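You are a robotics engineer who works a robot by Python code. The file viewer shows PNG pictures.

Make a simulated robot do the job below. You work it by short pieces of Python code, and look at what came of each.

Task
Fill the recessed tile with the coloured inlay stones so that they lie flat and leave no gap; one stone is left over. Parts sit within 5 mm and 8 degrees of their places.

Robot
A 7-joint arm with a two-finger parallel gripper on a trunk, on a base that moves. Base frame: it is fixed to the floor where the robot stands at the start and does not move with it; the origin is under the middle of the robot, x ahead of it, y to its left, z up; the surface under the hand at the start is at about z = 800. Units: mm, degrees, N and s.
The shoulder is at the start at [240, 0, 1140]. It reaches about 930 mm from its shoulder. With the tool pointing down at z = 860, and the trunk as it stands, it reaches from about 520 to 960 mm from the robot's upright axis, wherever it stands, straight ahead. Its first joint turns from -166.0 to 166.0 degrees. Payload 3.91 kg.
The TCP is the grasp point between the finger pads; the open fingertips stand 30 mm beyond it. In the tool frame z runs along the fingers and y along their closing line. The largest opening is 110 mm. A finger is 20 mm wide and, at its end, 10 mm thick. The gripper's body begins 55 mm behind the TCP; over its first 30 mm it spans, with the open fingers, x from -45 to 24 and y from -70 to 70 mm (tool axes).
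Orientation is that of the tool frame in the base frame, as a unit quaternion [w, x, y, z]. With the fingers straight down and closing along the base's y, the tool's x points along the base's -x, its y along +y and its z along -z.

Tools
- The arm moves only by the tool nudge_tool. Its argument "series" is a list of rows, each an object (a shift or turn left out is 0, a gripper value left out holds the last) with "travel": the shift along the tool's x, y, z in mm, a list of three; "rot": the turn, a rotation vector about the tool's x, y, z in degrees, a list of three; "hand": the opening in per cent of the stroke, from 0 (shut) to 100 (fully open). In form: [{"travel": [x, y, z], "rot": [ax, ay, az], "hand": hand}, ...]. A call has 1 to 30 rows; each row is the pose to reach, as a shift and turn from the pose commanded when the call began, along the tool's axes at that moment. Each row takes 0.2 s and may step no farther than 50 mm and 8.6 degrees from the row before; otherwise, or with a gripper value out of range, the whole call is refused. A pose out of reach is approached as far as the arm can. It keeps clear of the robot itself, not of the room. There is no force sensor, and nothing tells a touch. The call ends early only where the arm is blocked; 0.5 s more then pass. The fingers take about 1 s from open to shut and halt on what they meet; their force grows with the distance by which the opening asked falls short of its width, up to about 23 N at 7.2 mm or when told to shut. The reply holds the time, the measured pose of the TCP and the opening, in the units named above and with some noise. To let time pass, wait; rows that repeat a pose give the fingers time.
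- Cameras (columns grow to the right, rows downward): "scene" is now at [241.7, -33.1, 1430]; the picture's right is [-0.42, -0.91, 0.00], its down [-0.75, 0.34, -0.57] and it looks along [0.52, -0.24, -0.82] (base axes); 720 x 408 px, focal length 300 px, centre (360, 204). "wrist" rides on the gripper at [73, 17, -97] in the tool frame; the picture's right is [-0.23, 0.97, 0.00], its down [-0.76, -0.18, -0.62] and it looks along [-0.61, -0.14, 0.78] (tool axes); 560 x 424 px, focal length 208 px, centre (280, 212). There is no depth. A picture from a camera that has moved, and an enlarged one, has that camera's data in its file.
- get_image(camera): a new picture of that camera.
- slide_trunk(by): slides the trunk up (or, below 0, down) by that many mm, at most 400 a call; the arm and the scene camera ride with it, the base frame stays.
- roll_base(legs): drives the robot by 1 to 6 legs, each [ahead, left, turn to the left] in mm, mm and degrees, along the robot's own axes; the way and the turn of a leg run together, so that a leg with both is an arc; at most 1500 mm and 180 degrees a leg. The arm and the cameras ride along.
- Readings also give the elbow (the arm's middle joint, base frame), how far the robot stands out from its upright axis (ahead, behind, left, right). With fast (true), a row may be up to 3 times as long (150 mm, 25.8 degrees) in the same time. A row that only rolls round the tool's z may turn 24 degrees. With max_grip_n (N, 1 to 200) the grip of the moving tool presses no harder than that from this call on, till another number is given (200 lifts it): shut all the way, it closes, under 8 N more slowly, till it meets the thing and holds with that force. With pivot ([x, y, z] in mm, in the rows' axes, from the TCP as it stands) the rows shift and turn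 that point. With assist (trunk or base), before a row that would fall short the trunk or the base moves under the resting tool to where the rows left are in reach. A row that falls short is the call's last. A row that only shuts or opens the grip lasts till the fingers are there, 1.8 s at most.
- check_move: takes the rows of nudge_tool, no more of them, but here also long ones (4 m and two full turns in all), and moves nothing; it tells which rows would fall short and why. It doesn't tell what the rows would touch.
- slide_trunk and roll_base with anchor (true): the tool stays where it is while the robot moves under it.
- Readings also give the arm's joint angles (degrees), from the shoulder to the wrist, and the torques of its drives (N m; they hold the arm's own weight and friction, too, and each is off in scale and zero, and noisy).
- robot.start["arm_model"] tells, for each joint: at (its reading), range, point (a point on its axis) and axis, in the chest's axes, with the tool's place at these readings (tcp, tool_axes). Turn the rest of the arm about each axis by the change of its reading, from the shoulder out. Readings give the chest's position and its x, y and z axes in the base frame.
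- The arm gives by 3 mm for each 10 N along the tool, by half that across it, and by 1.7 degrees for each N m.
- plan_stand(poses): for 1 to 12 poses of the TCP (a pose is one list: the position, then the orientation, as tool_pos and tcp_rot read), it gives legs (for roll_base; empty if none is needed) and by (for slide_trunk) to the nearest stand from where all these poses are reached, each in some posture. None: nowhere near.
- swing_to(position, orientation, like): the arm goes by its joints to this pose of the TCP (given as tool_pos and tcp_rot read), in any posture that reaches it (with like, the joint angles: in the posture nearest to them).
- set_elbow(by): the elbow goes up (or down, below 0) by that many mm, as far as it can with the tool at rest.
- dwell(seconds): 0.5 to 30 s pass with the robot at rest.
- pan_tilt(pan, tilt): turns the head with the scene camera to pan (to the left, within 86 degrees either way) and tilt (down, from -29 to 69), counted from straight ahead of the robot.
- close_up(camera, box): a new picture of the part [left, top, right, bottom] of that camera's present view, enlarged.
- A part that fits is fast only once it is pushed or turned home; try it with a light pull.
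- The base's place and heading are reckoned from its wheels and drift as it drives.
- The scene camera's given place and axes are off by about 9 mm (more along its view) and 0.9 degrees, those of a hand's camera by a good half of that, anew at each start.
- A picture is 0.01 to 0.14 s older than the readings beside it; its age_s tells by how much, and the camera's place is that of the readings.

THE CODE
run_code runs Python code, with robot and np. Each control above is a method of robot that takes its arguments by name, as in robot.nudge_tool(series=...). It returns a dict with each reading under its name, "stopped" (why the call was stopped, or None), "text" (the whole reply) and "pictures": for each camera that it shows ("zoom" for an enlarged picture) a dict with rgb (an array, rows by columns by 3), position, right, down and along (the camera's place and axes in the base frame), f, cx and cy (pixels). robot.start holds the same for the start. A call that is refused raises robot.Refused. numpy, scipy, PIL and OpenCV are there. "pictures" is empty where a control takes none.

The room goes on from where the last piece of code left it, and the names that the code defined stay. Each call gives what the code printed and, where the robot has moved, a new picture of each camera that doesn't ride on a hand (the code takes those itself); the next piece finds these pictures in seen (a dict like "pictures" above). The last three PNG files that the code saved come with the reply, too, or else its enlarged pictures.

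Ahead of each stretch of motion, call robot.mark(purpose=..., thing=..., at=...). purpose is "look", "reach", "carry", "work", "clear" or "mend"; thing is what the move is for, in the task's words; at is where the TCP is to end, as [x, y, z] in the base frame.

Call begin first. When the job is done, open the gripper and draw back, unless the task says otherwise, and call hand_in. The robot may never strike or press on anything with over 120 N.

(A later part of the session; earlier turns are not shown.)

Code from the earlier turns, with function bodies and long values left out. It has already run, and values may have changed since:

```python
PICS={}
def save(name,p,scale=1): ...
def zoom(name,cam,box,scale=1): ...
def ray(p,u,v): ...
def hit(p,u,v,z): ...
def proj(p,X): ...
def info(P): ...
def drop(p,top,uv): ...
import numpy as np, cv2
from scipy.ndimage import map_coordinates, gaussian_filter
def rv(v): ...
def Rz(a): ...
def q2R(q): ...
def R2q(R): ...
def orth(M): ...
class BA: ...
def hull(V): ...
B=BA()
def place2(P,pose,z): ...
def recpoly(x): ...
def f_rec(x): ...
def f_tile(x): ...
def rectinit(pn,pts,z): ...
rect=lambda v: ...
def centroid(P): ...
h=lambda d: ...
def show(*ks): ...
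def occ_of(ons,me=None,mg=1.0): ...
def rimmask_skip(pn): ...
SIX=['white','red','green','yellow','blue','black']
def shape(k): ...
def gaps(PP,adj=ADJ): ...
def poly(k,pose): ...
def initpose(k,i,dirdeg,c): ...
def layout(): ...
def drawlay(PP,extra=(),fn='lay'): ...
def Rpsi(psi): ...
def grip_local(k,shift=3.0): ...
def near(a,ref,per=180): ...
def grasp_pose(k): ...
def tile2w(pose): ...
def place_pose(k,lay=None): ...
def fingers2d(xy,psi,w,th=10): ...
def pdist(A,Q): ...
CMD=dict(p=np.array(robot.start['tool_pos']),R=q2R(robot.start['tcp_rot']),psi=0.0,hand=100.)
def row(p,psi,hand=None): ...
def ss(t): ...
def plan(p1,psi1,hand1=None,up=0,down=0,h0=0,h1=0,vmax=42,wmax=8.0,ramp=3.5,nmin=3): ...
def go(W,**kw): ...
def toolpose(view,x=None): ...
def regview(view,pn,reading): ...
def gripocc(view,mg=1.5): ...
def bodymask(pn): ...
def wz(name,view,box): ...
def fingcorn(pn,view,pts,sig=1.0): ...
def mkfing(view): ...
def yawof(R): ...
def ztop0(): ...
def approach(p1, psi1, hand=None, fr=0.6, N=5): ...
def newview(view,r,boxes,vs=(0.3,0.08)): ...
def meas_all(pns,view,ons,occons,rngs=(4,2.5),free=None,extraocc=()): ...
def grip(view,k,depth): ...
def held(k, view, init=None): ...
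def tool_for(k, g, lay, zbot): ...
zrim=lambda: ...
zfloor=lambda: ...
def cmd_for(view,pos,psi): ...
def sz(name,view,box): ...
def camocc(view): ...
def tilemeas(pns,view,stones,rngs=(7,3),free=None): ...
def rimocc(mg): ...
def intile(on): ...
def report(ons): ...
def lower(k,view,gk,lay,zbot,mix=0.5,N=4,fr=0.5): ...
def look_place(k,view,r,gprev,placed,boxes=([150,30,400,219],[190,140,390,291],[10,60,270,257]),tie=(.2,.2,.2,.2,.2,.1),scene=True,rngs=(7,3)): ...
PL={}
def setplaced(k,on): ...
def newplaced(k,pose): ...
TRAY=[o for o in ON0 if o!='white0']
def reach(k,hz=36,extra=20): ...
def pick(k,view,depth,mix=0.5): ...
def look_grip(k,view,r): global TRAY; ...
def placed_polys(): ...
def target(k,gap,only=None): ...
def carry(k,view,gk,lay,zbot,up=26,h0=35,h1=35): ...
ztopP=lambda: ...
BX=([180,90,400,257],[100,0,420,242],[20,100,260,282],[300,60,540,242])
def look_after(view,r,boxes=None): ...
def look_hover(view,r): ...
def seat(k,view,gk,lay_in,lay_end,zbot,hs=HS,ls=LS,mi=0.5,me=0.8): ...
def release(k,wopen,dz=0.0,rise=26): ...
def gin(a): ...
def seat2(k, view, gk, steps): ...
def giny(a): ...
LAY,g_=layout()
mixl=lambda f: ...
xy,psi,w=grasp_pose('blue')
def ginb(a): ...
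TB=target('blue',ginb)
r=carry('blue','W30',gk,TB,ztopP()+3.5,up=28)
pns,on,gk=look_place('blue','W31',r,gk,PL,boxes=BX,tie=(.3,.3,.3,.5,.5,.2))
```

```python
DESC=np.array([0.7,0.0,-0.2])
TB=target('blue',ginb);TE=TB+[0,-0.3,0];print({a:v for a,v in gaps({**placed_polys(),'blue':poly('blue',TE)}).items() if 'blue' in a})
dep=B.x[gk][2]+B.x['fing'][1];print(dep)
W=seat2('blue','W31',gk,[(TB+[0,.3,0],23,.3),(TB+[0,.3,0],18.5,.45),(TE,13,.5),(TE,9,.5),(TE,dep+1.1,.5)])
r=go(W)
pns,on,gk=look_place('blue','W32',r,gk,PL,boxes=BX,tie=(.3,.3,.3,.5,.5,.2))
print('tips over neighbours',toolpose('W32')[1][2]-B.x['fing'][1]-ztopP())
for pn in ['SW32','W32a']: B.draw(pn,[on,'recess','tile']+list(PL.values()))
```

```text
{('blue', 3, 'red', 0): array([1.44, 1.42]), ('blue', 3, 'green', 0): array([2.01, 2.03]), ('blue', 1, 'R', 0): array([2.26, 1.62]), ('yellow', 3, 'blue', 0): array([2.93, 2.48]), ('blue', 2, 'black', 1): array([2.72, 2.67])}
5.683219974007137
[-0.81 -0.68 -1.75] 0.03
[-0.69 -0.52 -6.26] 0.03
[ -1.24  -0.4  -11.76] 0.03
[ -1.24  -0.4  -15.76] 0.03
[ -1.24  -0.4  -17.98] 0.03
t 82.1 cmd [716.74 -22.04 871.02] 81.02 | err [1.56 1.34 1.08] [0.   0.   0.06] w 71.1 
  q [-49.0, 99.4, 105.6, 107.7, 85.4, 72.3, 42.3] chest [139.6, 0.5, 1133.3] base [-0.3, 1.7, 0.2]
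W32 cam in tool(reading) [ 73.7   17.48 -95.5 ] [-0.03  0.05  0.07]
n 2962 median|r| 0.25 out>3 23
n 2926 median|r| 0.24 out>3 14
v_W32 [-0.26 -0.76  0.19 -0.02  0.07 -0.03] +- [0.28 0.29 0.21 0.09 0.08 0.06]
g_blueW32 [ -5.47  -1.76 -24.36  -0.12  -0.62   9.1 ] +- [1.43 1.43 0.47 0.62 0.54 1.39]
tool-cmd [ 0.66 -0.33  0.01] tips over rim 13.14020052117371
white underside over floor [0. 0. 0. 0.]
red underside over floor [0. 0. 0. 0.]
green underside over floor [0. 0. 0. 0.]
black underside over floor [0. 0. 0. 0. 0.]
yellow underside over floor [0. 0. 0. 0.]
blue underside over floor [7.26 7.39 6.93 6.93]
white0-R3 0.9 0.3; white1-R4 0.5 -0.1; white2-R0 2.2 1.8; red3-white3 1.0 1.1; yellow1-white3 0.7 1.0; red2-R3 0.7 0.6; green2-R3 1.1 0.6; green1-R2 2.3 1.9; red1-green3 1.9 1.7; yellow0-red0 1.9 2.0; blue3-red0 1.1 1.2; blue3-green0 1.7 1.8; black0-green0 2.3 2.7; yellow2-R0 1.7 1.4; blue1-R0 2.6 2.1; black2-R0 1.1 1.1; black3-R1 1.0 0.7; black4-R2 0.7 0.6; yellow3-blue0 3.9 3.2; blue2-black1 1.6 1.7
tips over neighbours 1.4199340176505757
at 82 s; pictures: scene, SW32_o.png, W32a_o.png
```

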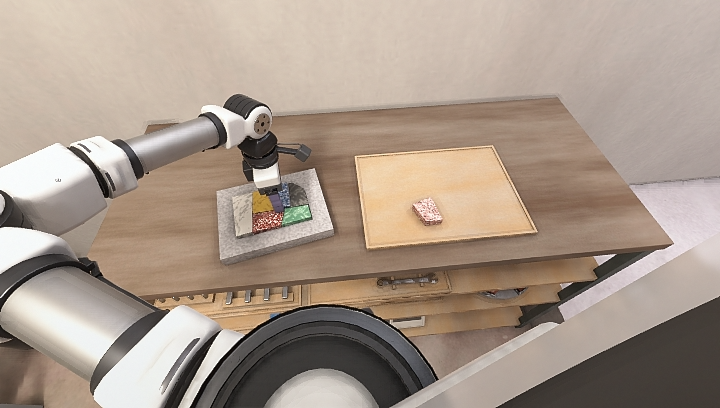

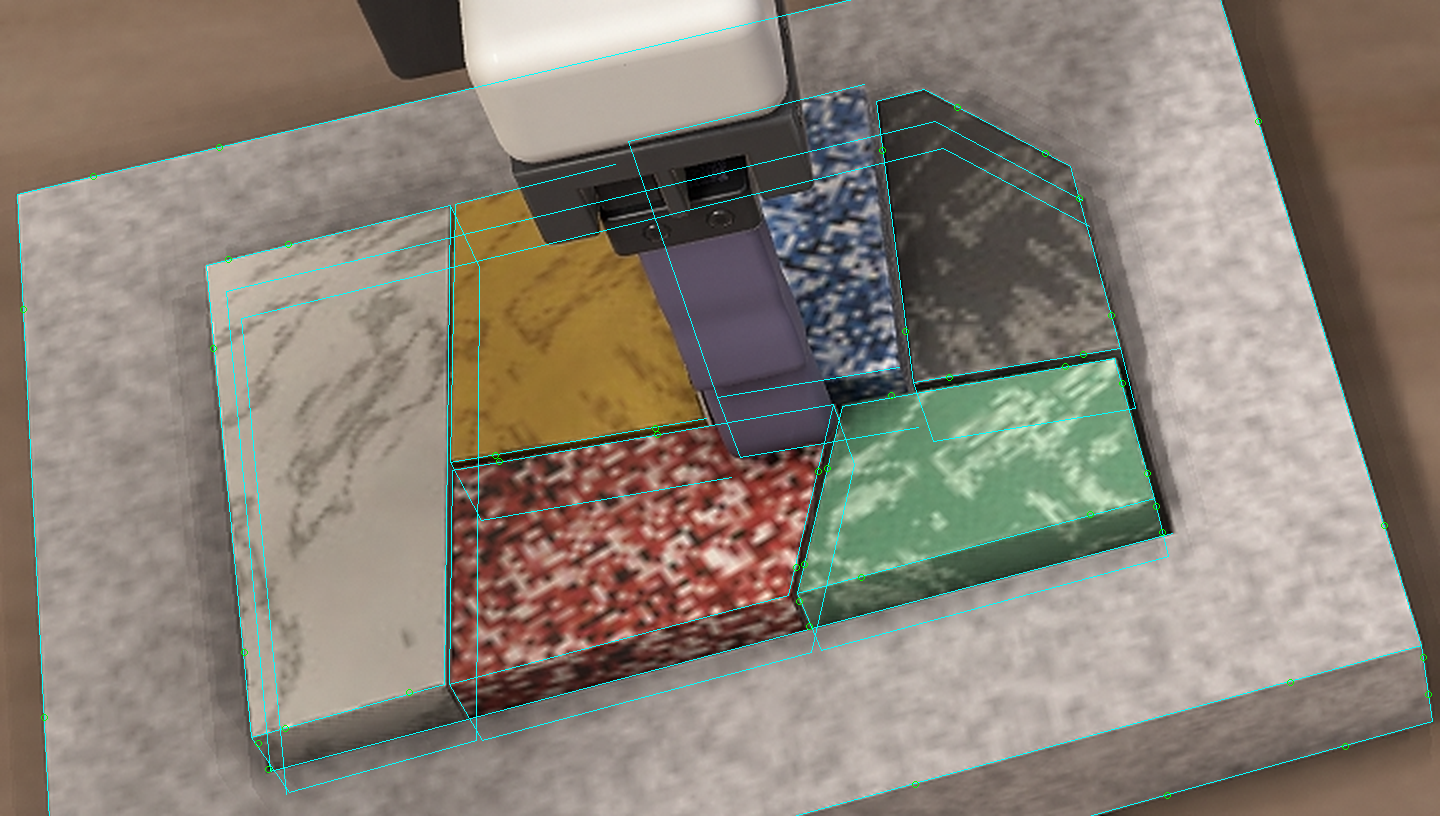

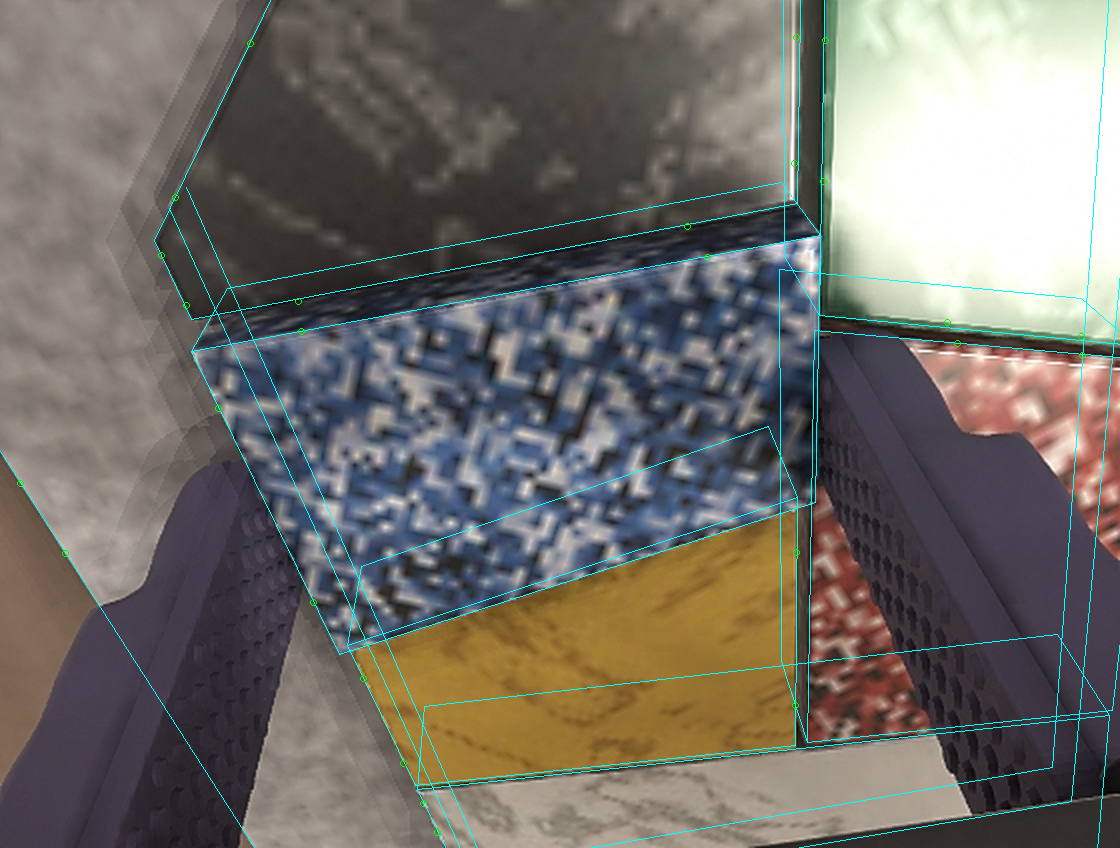

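```python
setplaced('blue',on)
ps=CMD['psi'];q=CMD['p']+Rz(B.x['tile'][2])@np.array([-0.9,0.2,-0.5])
end=q+np.array([-25,45,150.])
robot.mark(purpose='clear',thing='blue inlay stone',at=[float(v) for v in end])
W=[(q,ps,0.),(q,ps,78/1.1)]
for zz,f,hd in [(4,0,78/1.1),(18,0,78/1.1),(45,.08,100),(80,.32,100),(115,.65,100),(140,.92,100),(150,1,100)]:
    W.append((q+np.array([-25*f,45*f,zz]),ps,hd))
r=go(W)
look_after('W33',r,boxes=([190,40,410,207],[120,10,460,267]))
for k in SIX: print(k,B.x[B.obj[PL[k]]['pose']]-layout()[0][k])
save('fin_s',PICS['SW33'],2);save('fin_w',PICS['W33b'],2);B.draw('SW33',list(PL.values()))
```

```text
t 84.7 cmd [ 692.05   23.83 1020.52] 81.02 | err [ 0.85 -0.53  0.48] [-0.16  0.01  0.06] w 109.9 
  q [-60.7, 110.4, 89.7, 111.7, 70.7, 82.7, 49.2] chest [139.5, 0.5, 1133.3] base [-0.3, 1.7, 0.2]
W33 cam in tool(reading) [ 72.55  18.09 -96.2 ] [ 0.06 -0.02  0.06]
n 3056 median|r| 0.24 out>3 20
n 3034 median|r| 0.24 out>3 14
white underside over floor [0. 0. 0. 0.]
red underside over floor [0. 0. 0. 0.]
green underside over floor [0. 0. 0. 0.]
black underside over floor [0. 0. 0. 0. 0.]
yellow underside over floor [0. 0. 0. 0.]
blue underside over floor [0. 0. 0. 0.]
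white0-R3 0.9 0.3; white1-R4 0.5 -0.1; white2-R0 2.2 1.8; red3-white3 1.0 1.1; yellow1-white3 0.7 1.0; red2-R3 0.8 0.6; green2-R3 1.1 0.6; green1-R2 2.3 1.9; red1-green3 2.0 1.7; yellow0-red0 1.9 2.0; blue3-red0 1.1 1.0; blue3-green0 1.8 1.8; black0-green0 2.3 2.7; yellow2-R0 1.7 1.3; blue1-R0 2.9 1.9; black2-R0 1.1 1.1; black3-R1 1.0 0.7; black4-R2 0.8 0.6; yellow3-blue0 3.2 3.2; blue2-black1 2.2 1.7
white [-1.15 -0.69  0.5 ]
red [-1.19 -0.65  0.41]
green [-0.79 -0.66  0.49]
yellow [-1.89 -0.14  0.5 ]
blue [-0.02 -0.86  0.75]
black [0.61 0.3  0.26]
at 85 s; pictures: scene, fin_s.png, fin_w.png, SW33_o.png
```

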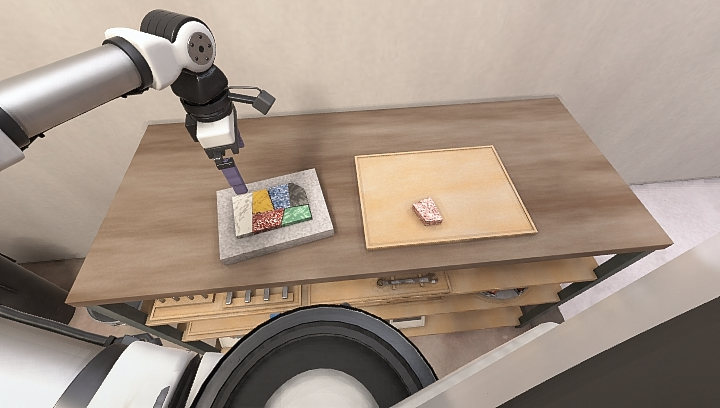

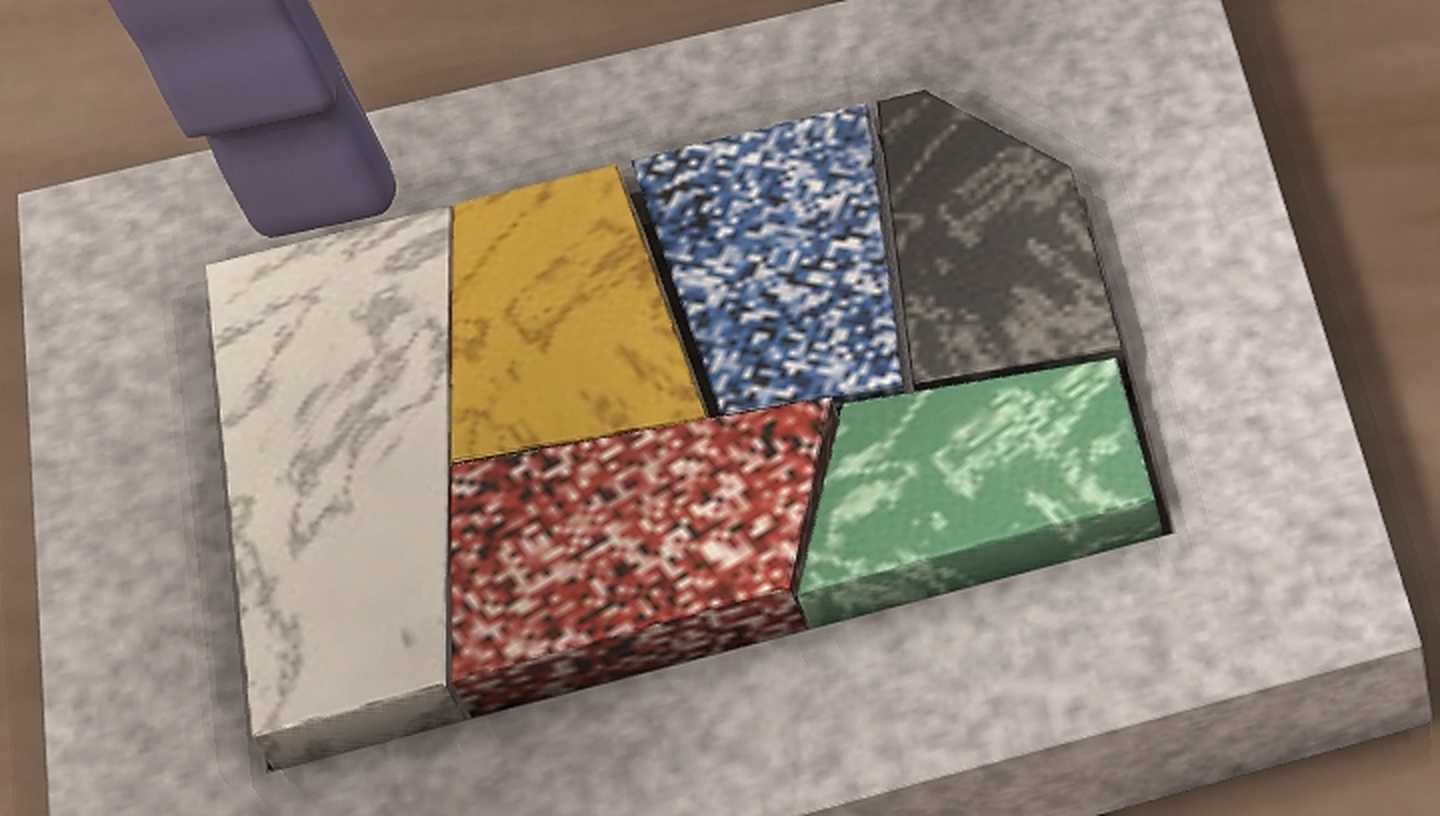

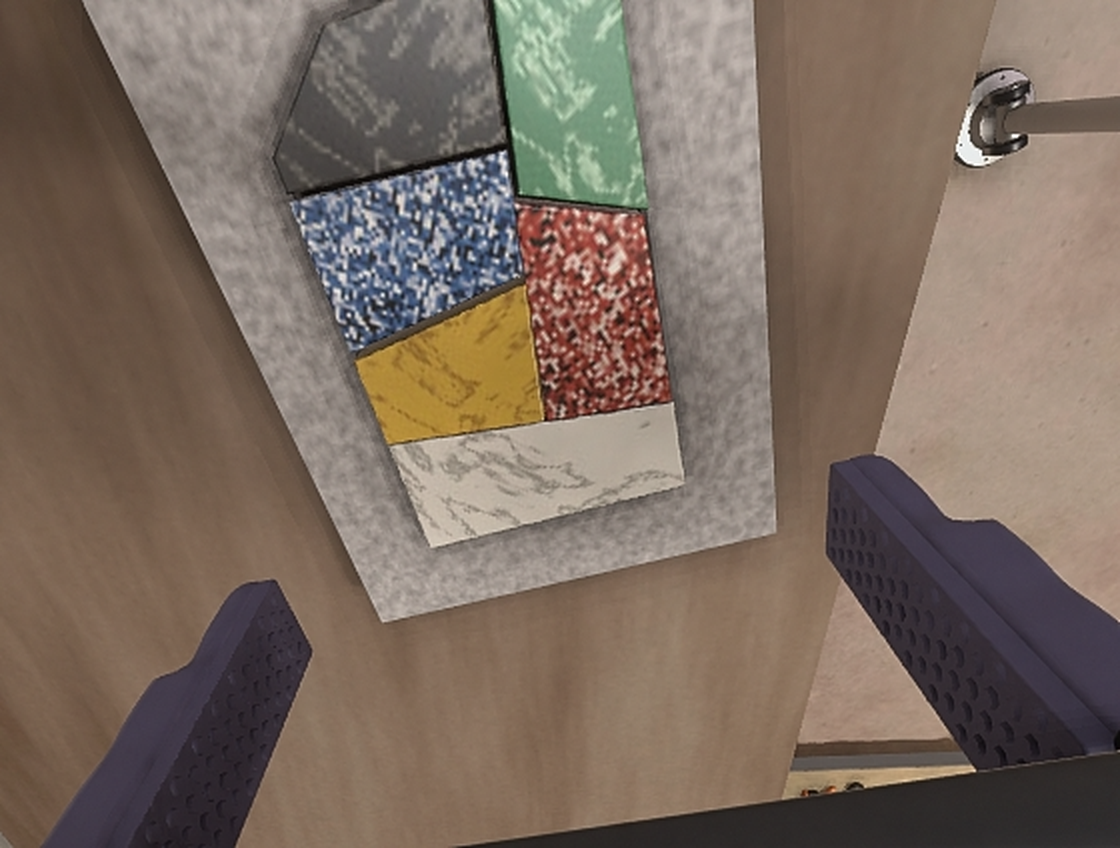

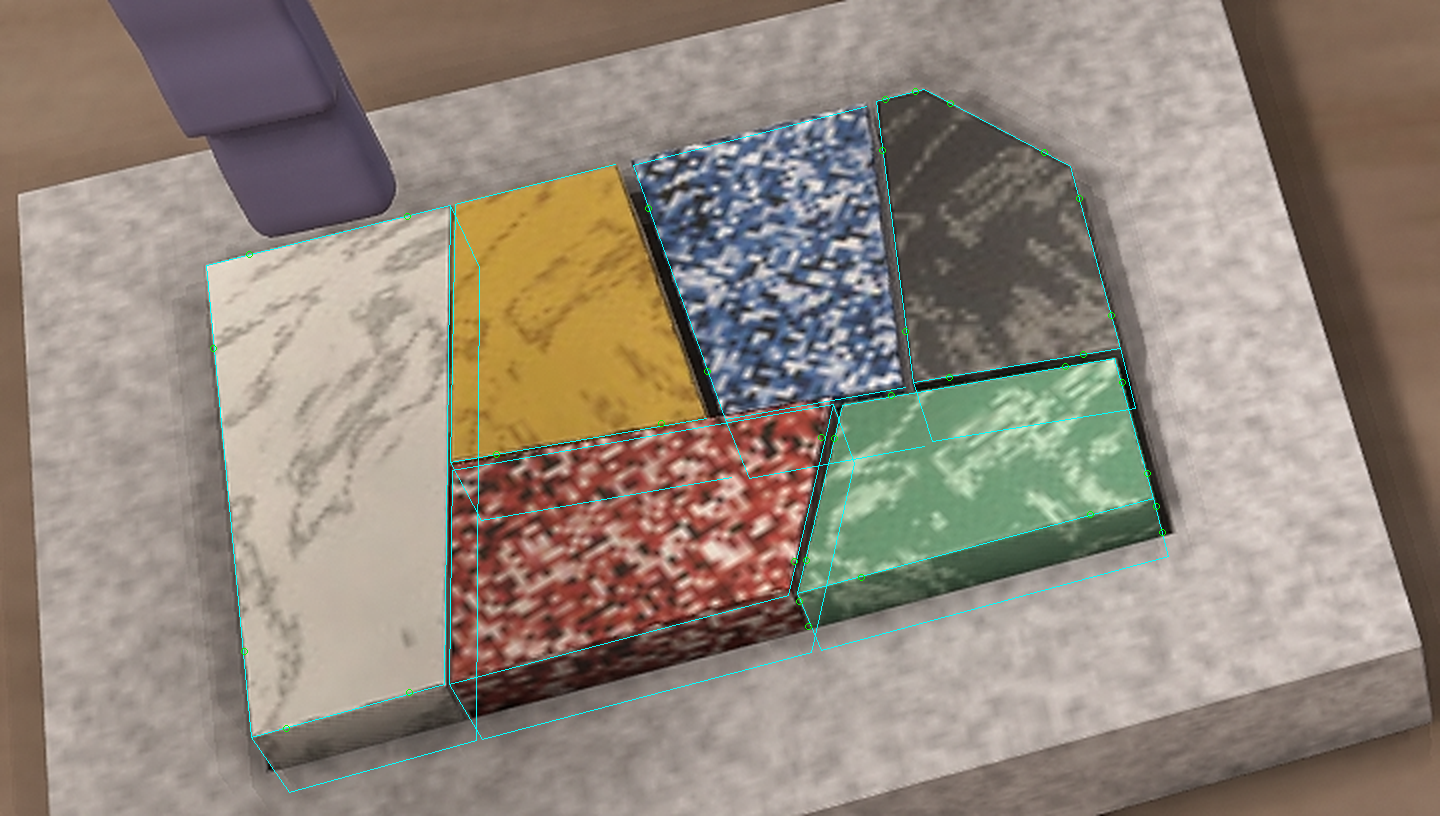

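```python
FIN={}
for k in SIX:
    q0=B.x[B.obj[PL[k]]['pose']];key='z_'+k;B.add(key,[q0[0],q0[1]+(1.3 if k=='red' else 0),0,0,0,q0[2]],[3,3,3,3,3,3])
    def f(x,k=k,key=key):
        g=x[key];P=x['sh_'+k].reshape(-1,2);n=len(P)
        V=np.r_[np.c_[P,np.ones(n)*x['H'][0]],np.c_[P,np.zeros(n)]]@(rv([g[3],g[4],0])@Rz(g[5])).T+g[:3]
        t=x['tile'];return V@Rz(t[2]).T+[t[0],t[1],x['ztab'][0]+x['tileh'][0]-x['tileh'][1]]
    B.obj[k+'F']=dict(fn=f,keys=[key,'sh_'+k,'H','tile','ztab','tileh']);FIN[k]=k+'F'
for kk in [kk for kk in B.meas if kk[0] in('W33a','W33b','SW33') and kk[1] in PL.values()]: del B.meas[kk]
c=B.proj('W33',B.verts('redF')[:4].mean(0));print(c)
wz('W33c','W33',[c[0]-47,c[1]-36,c[0]+47,c[1]+36])
c=B.proj('W33',B.verts('blueF')[:4].mean(0));wz('W33d','W33',[c[0]-47,c[1]-36,c[0]+47,c[1]+36])
wz('W33e','W33',[180,0,400,167])
tilemeas(['W33a','W33b','W33c','W33d','W33e','SW33'],'W33',list(FIN.values()),rngs=(3,2))
report(FIN)
for k in SIX: show('z_'+k)
B.draw('SW33',list(FIN.values()));B.draw('W33c',list(FIN.values()));save('red_w',PICS['W33c'],2)
```

```text
[300.74 106.57]
n 3074 median|r| 0.24 out>3 13
n 3018 median|r| 0.23 out>3 14
white underside over floor [0.35 0.46 0.25 0.1 ]
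red underside over floor [ 0.02 -0.06 -0.03  0.04]
green underside over floor [1.38 0.91 0.8  1.39]
yellow underside over floor [ 0.04 -0.02  0.02  0.06]
blue underside over floor [0. 0. 0. 0.]
black underside over floor [ 0.22 -0.05  0.21  0.28  0.37]
white0-R3 0.8 0.2; white1-R4 0.6 -0.2; white2-R0 2.4 1.8; red3-white3 1.0 0.7; yellow1-white3 0.6 0.7; red2-R3 2.4 1.6; green2-R3 0.4 0.3; green1-R2 2.3 2.0; red1-green3 2.9 2.0; yellow0-red0 0.4 0.9; blue3-red0 -0.6 -0.5; blue3-green0 2.3 2.2; black0-green0 2.8 3.1; yellow2-R0 1.8 1.3; blue1-R0 2.7 2.0; black2-R0 1.2 1.2; black3-R1 1.0 0.8; black4-R2 0.7 0.7; yellow3-blue0 3.8 3.3; blue2-black1 2.0 1.7
z_white [ 21.31  60.13   0.28  -0.11   0.18 -63.01] +- [1.05 1.   1.   1.36 1.52 1.  ]
z_red [ 71.97  25.25  -0.01  -0.02   0.06 118.08] +- [3.   1.42 2.98 2.88 2.99 1.8 ]
z_green [136.65  18.18   1.13   0.18   0.49  75.52] +- [1.12 1.59 1.77 2.77 1.57 1.3 ]
z_yellow [ 65.    78.69   0.02   0.03  -0.07 -50.83] +- [1.52 2.98 2.98 2.97 2.8  1.16]
z_blue [ 110.07   80.29    0.      0.      0.   -172.8 ] +- [3. 3. 3. 3. 3. 3.]
z_black [149.76  72.08   0.18   0.18  -0.41 -91.22] +- [1.06 1.06 0.77 0.53 1.38 0.98]
at 85 s; pictures: SW33_o.png, W33c_o.png, red_w.png
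```

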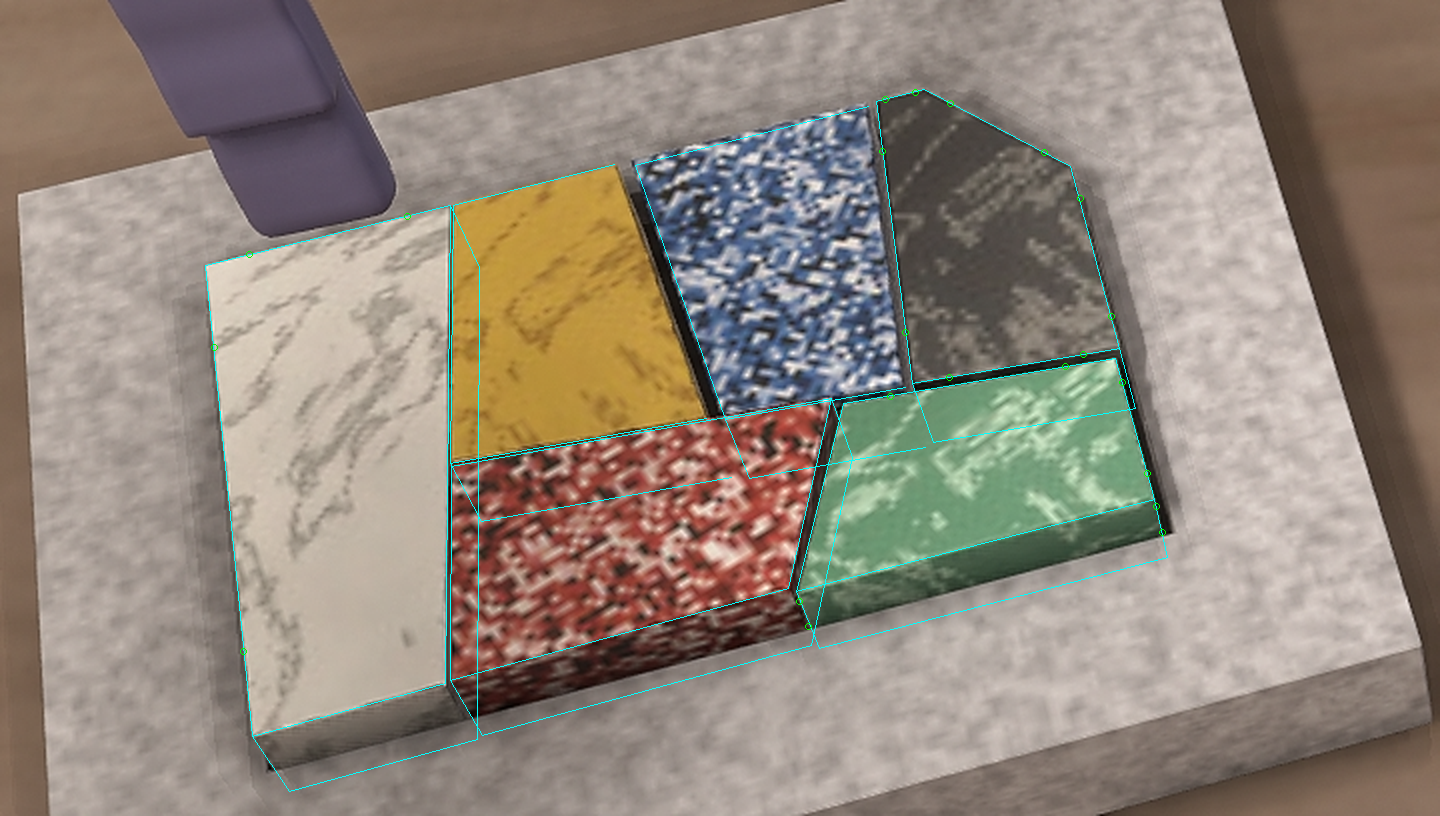

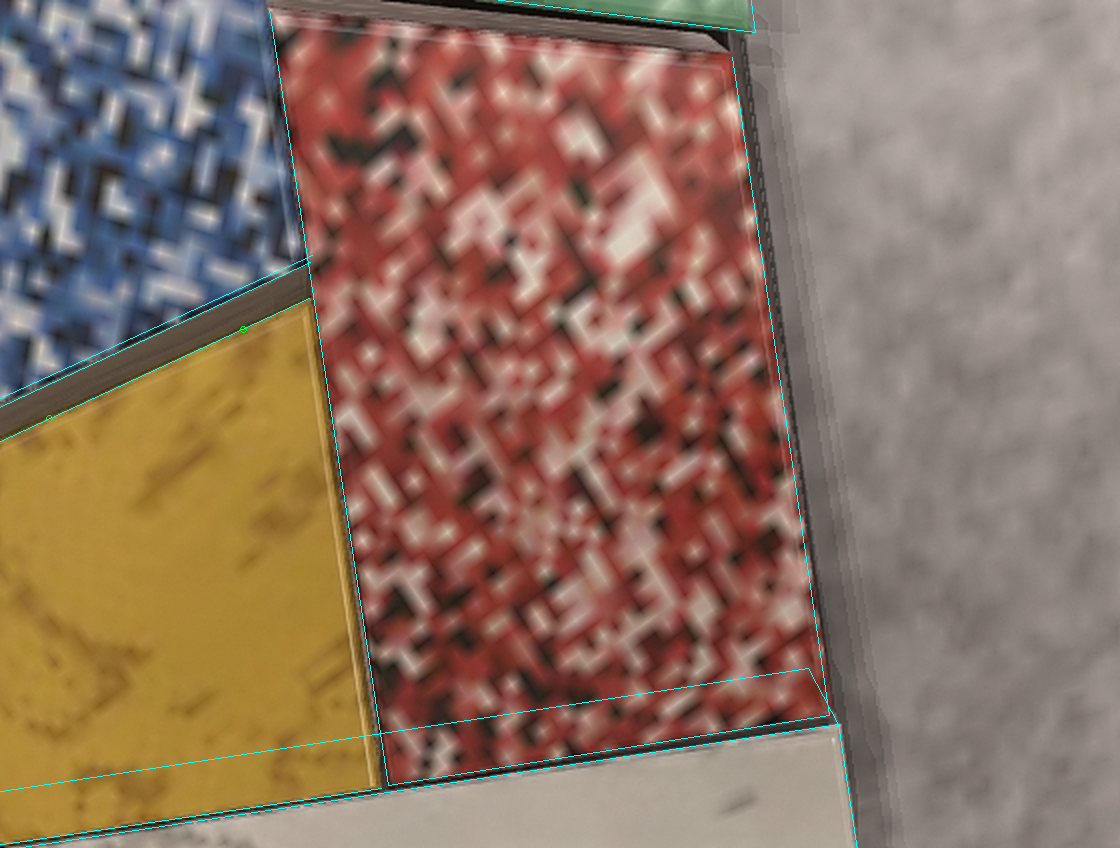

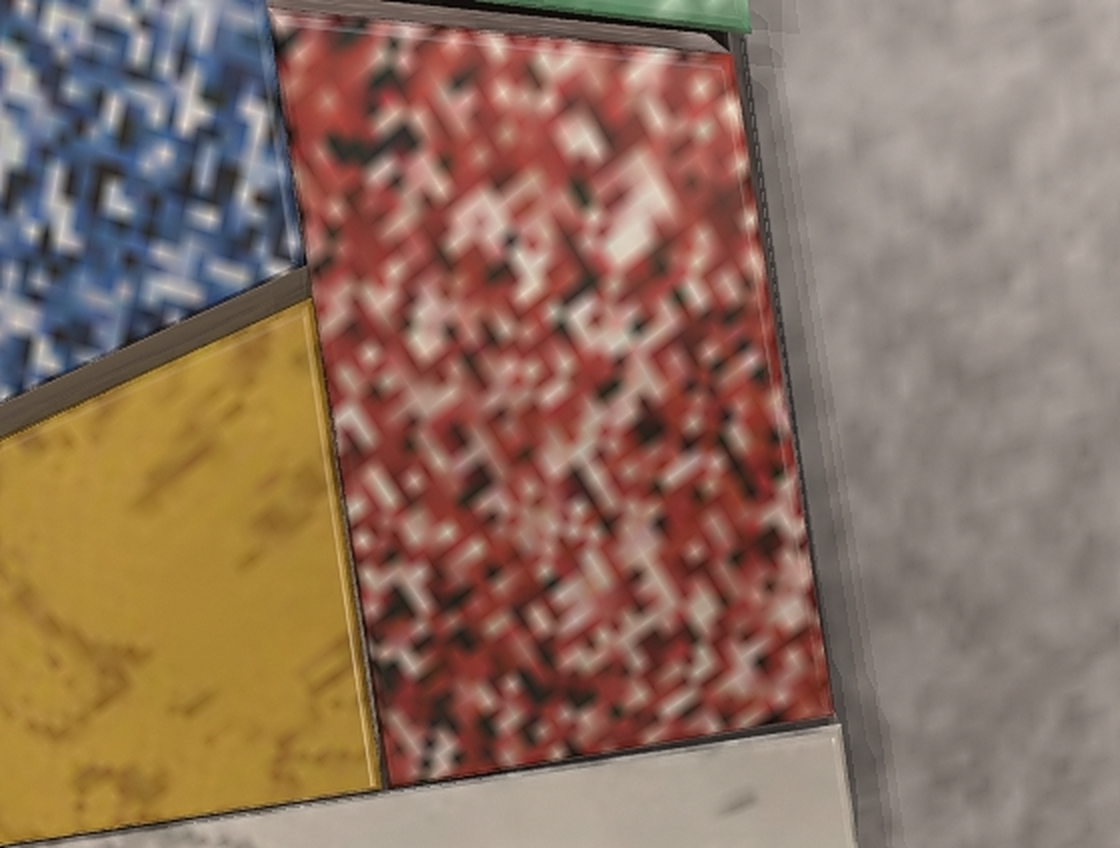

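```python
def samp(pn,X):
    uv=B.proj(pn,X)-0.5;g=gaussian_filter(B.pics[pn]['rgb'].astype(float).mean(2),0.8)
    ok=(uv[:,0]>1)&(uv[:,0]<g.shape[1]-2)&(uv[:,1]>1)&(uv[:,1]<g.shape[0]-2)
    return map_coordinates(g,[uv[:,1],uv[:,0]],order=1),ok.all()
for k in SIX:
    V=B.verts(FIN[k]);n=len(V)//2;T=V[:n];c=T.mean(0);out=[]
    for i in range(n):
        m=c+0.5*(T[i]-c);G=np.array([(a,b,0) for a in np.arange(-7,7.1,.4) for b in np.arange(-7,7.1,.4)])+[m[0],m[1],ztopP()]
        pn=next((p for p in ['W33c','W33d','W33a','W33e'] if samp(p,G)[1]),None)
        if pn is None: continue
        zs=np.arange(-4,8,.1);cc=[np.corrcoef(samp(pn,G+[0,0,z])[0],samp('SW33',G+[0,0,z])[0])[0,1] for z in zs]
        out.append((round(zs[int(np.argmax(cc))],1),round(max(cc),2)))
    print(k,[(float(a),float(b)) for a,b in out])
sz('fin_p','SW33',[365,168,485,236]);B.draw('fin_p',['pink0'])
```

```text
white [(0.7, 0.88), (0.7, 0.99), (0.5, 0.99), (0.6, 1.0)]
red [(0.6, 1.0), (0.7, 1.0), (0.7, 1.0), (0.7, 1.0)]
green [(0.7, 0.97), (0.8, 0.99), (0.6, 0.99)]
yellow [(0.6, 0.99), (0.6, 0.99), (0.5, 0.99), (0.5, 1.0)]
blue [(0.6, 1.0), (0.5, 0.99), (0.5, 0.99), (0.6, 0.99)]
black [(0.6, 0.98), (0.6, 0.92), (0.7, 0.95), (0.5, 0.94), (0.7, 0.95)]
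at 85 s; pictures: fin_p_o.png
```

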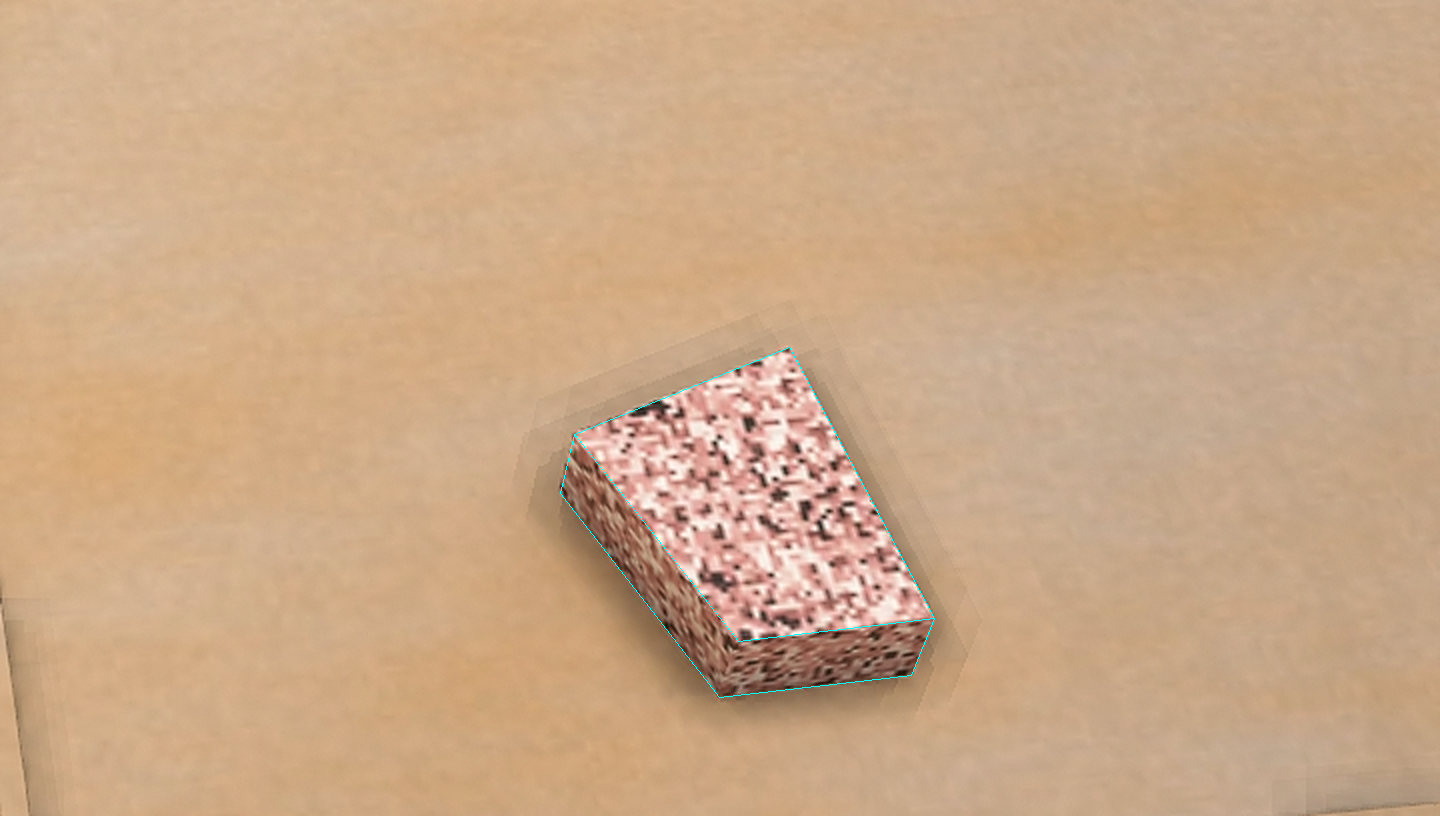

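Request:
hand_in()

```text
Handed in.
```

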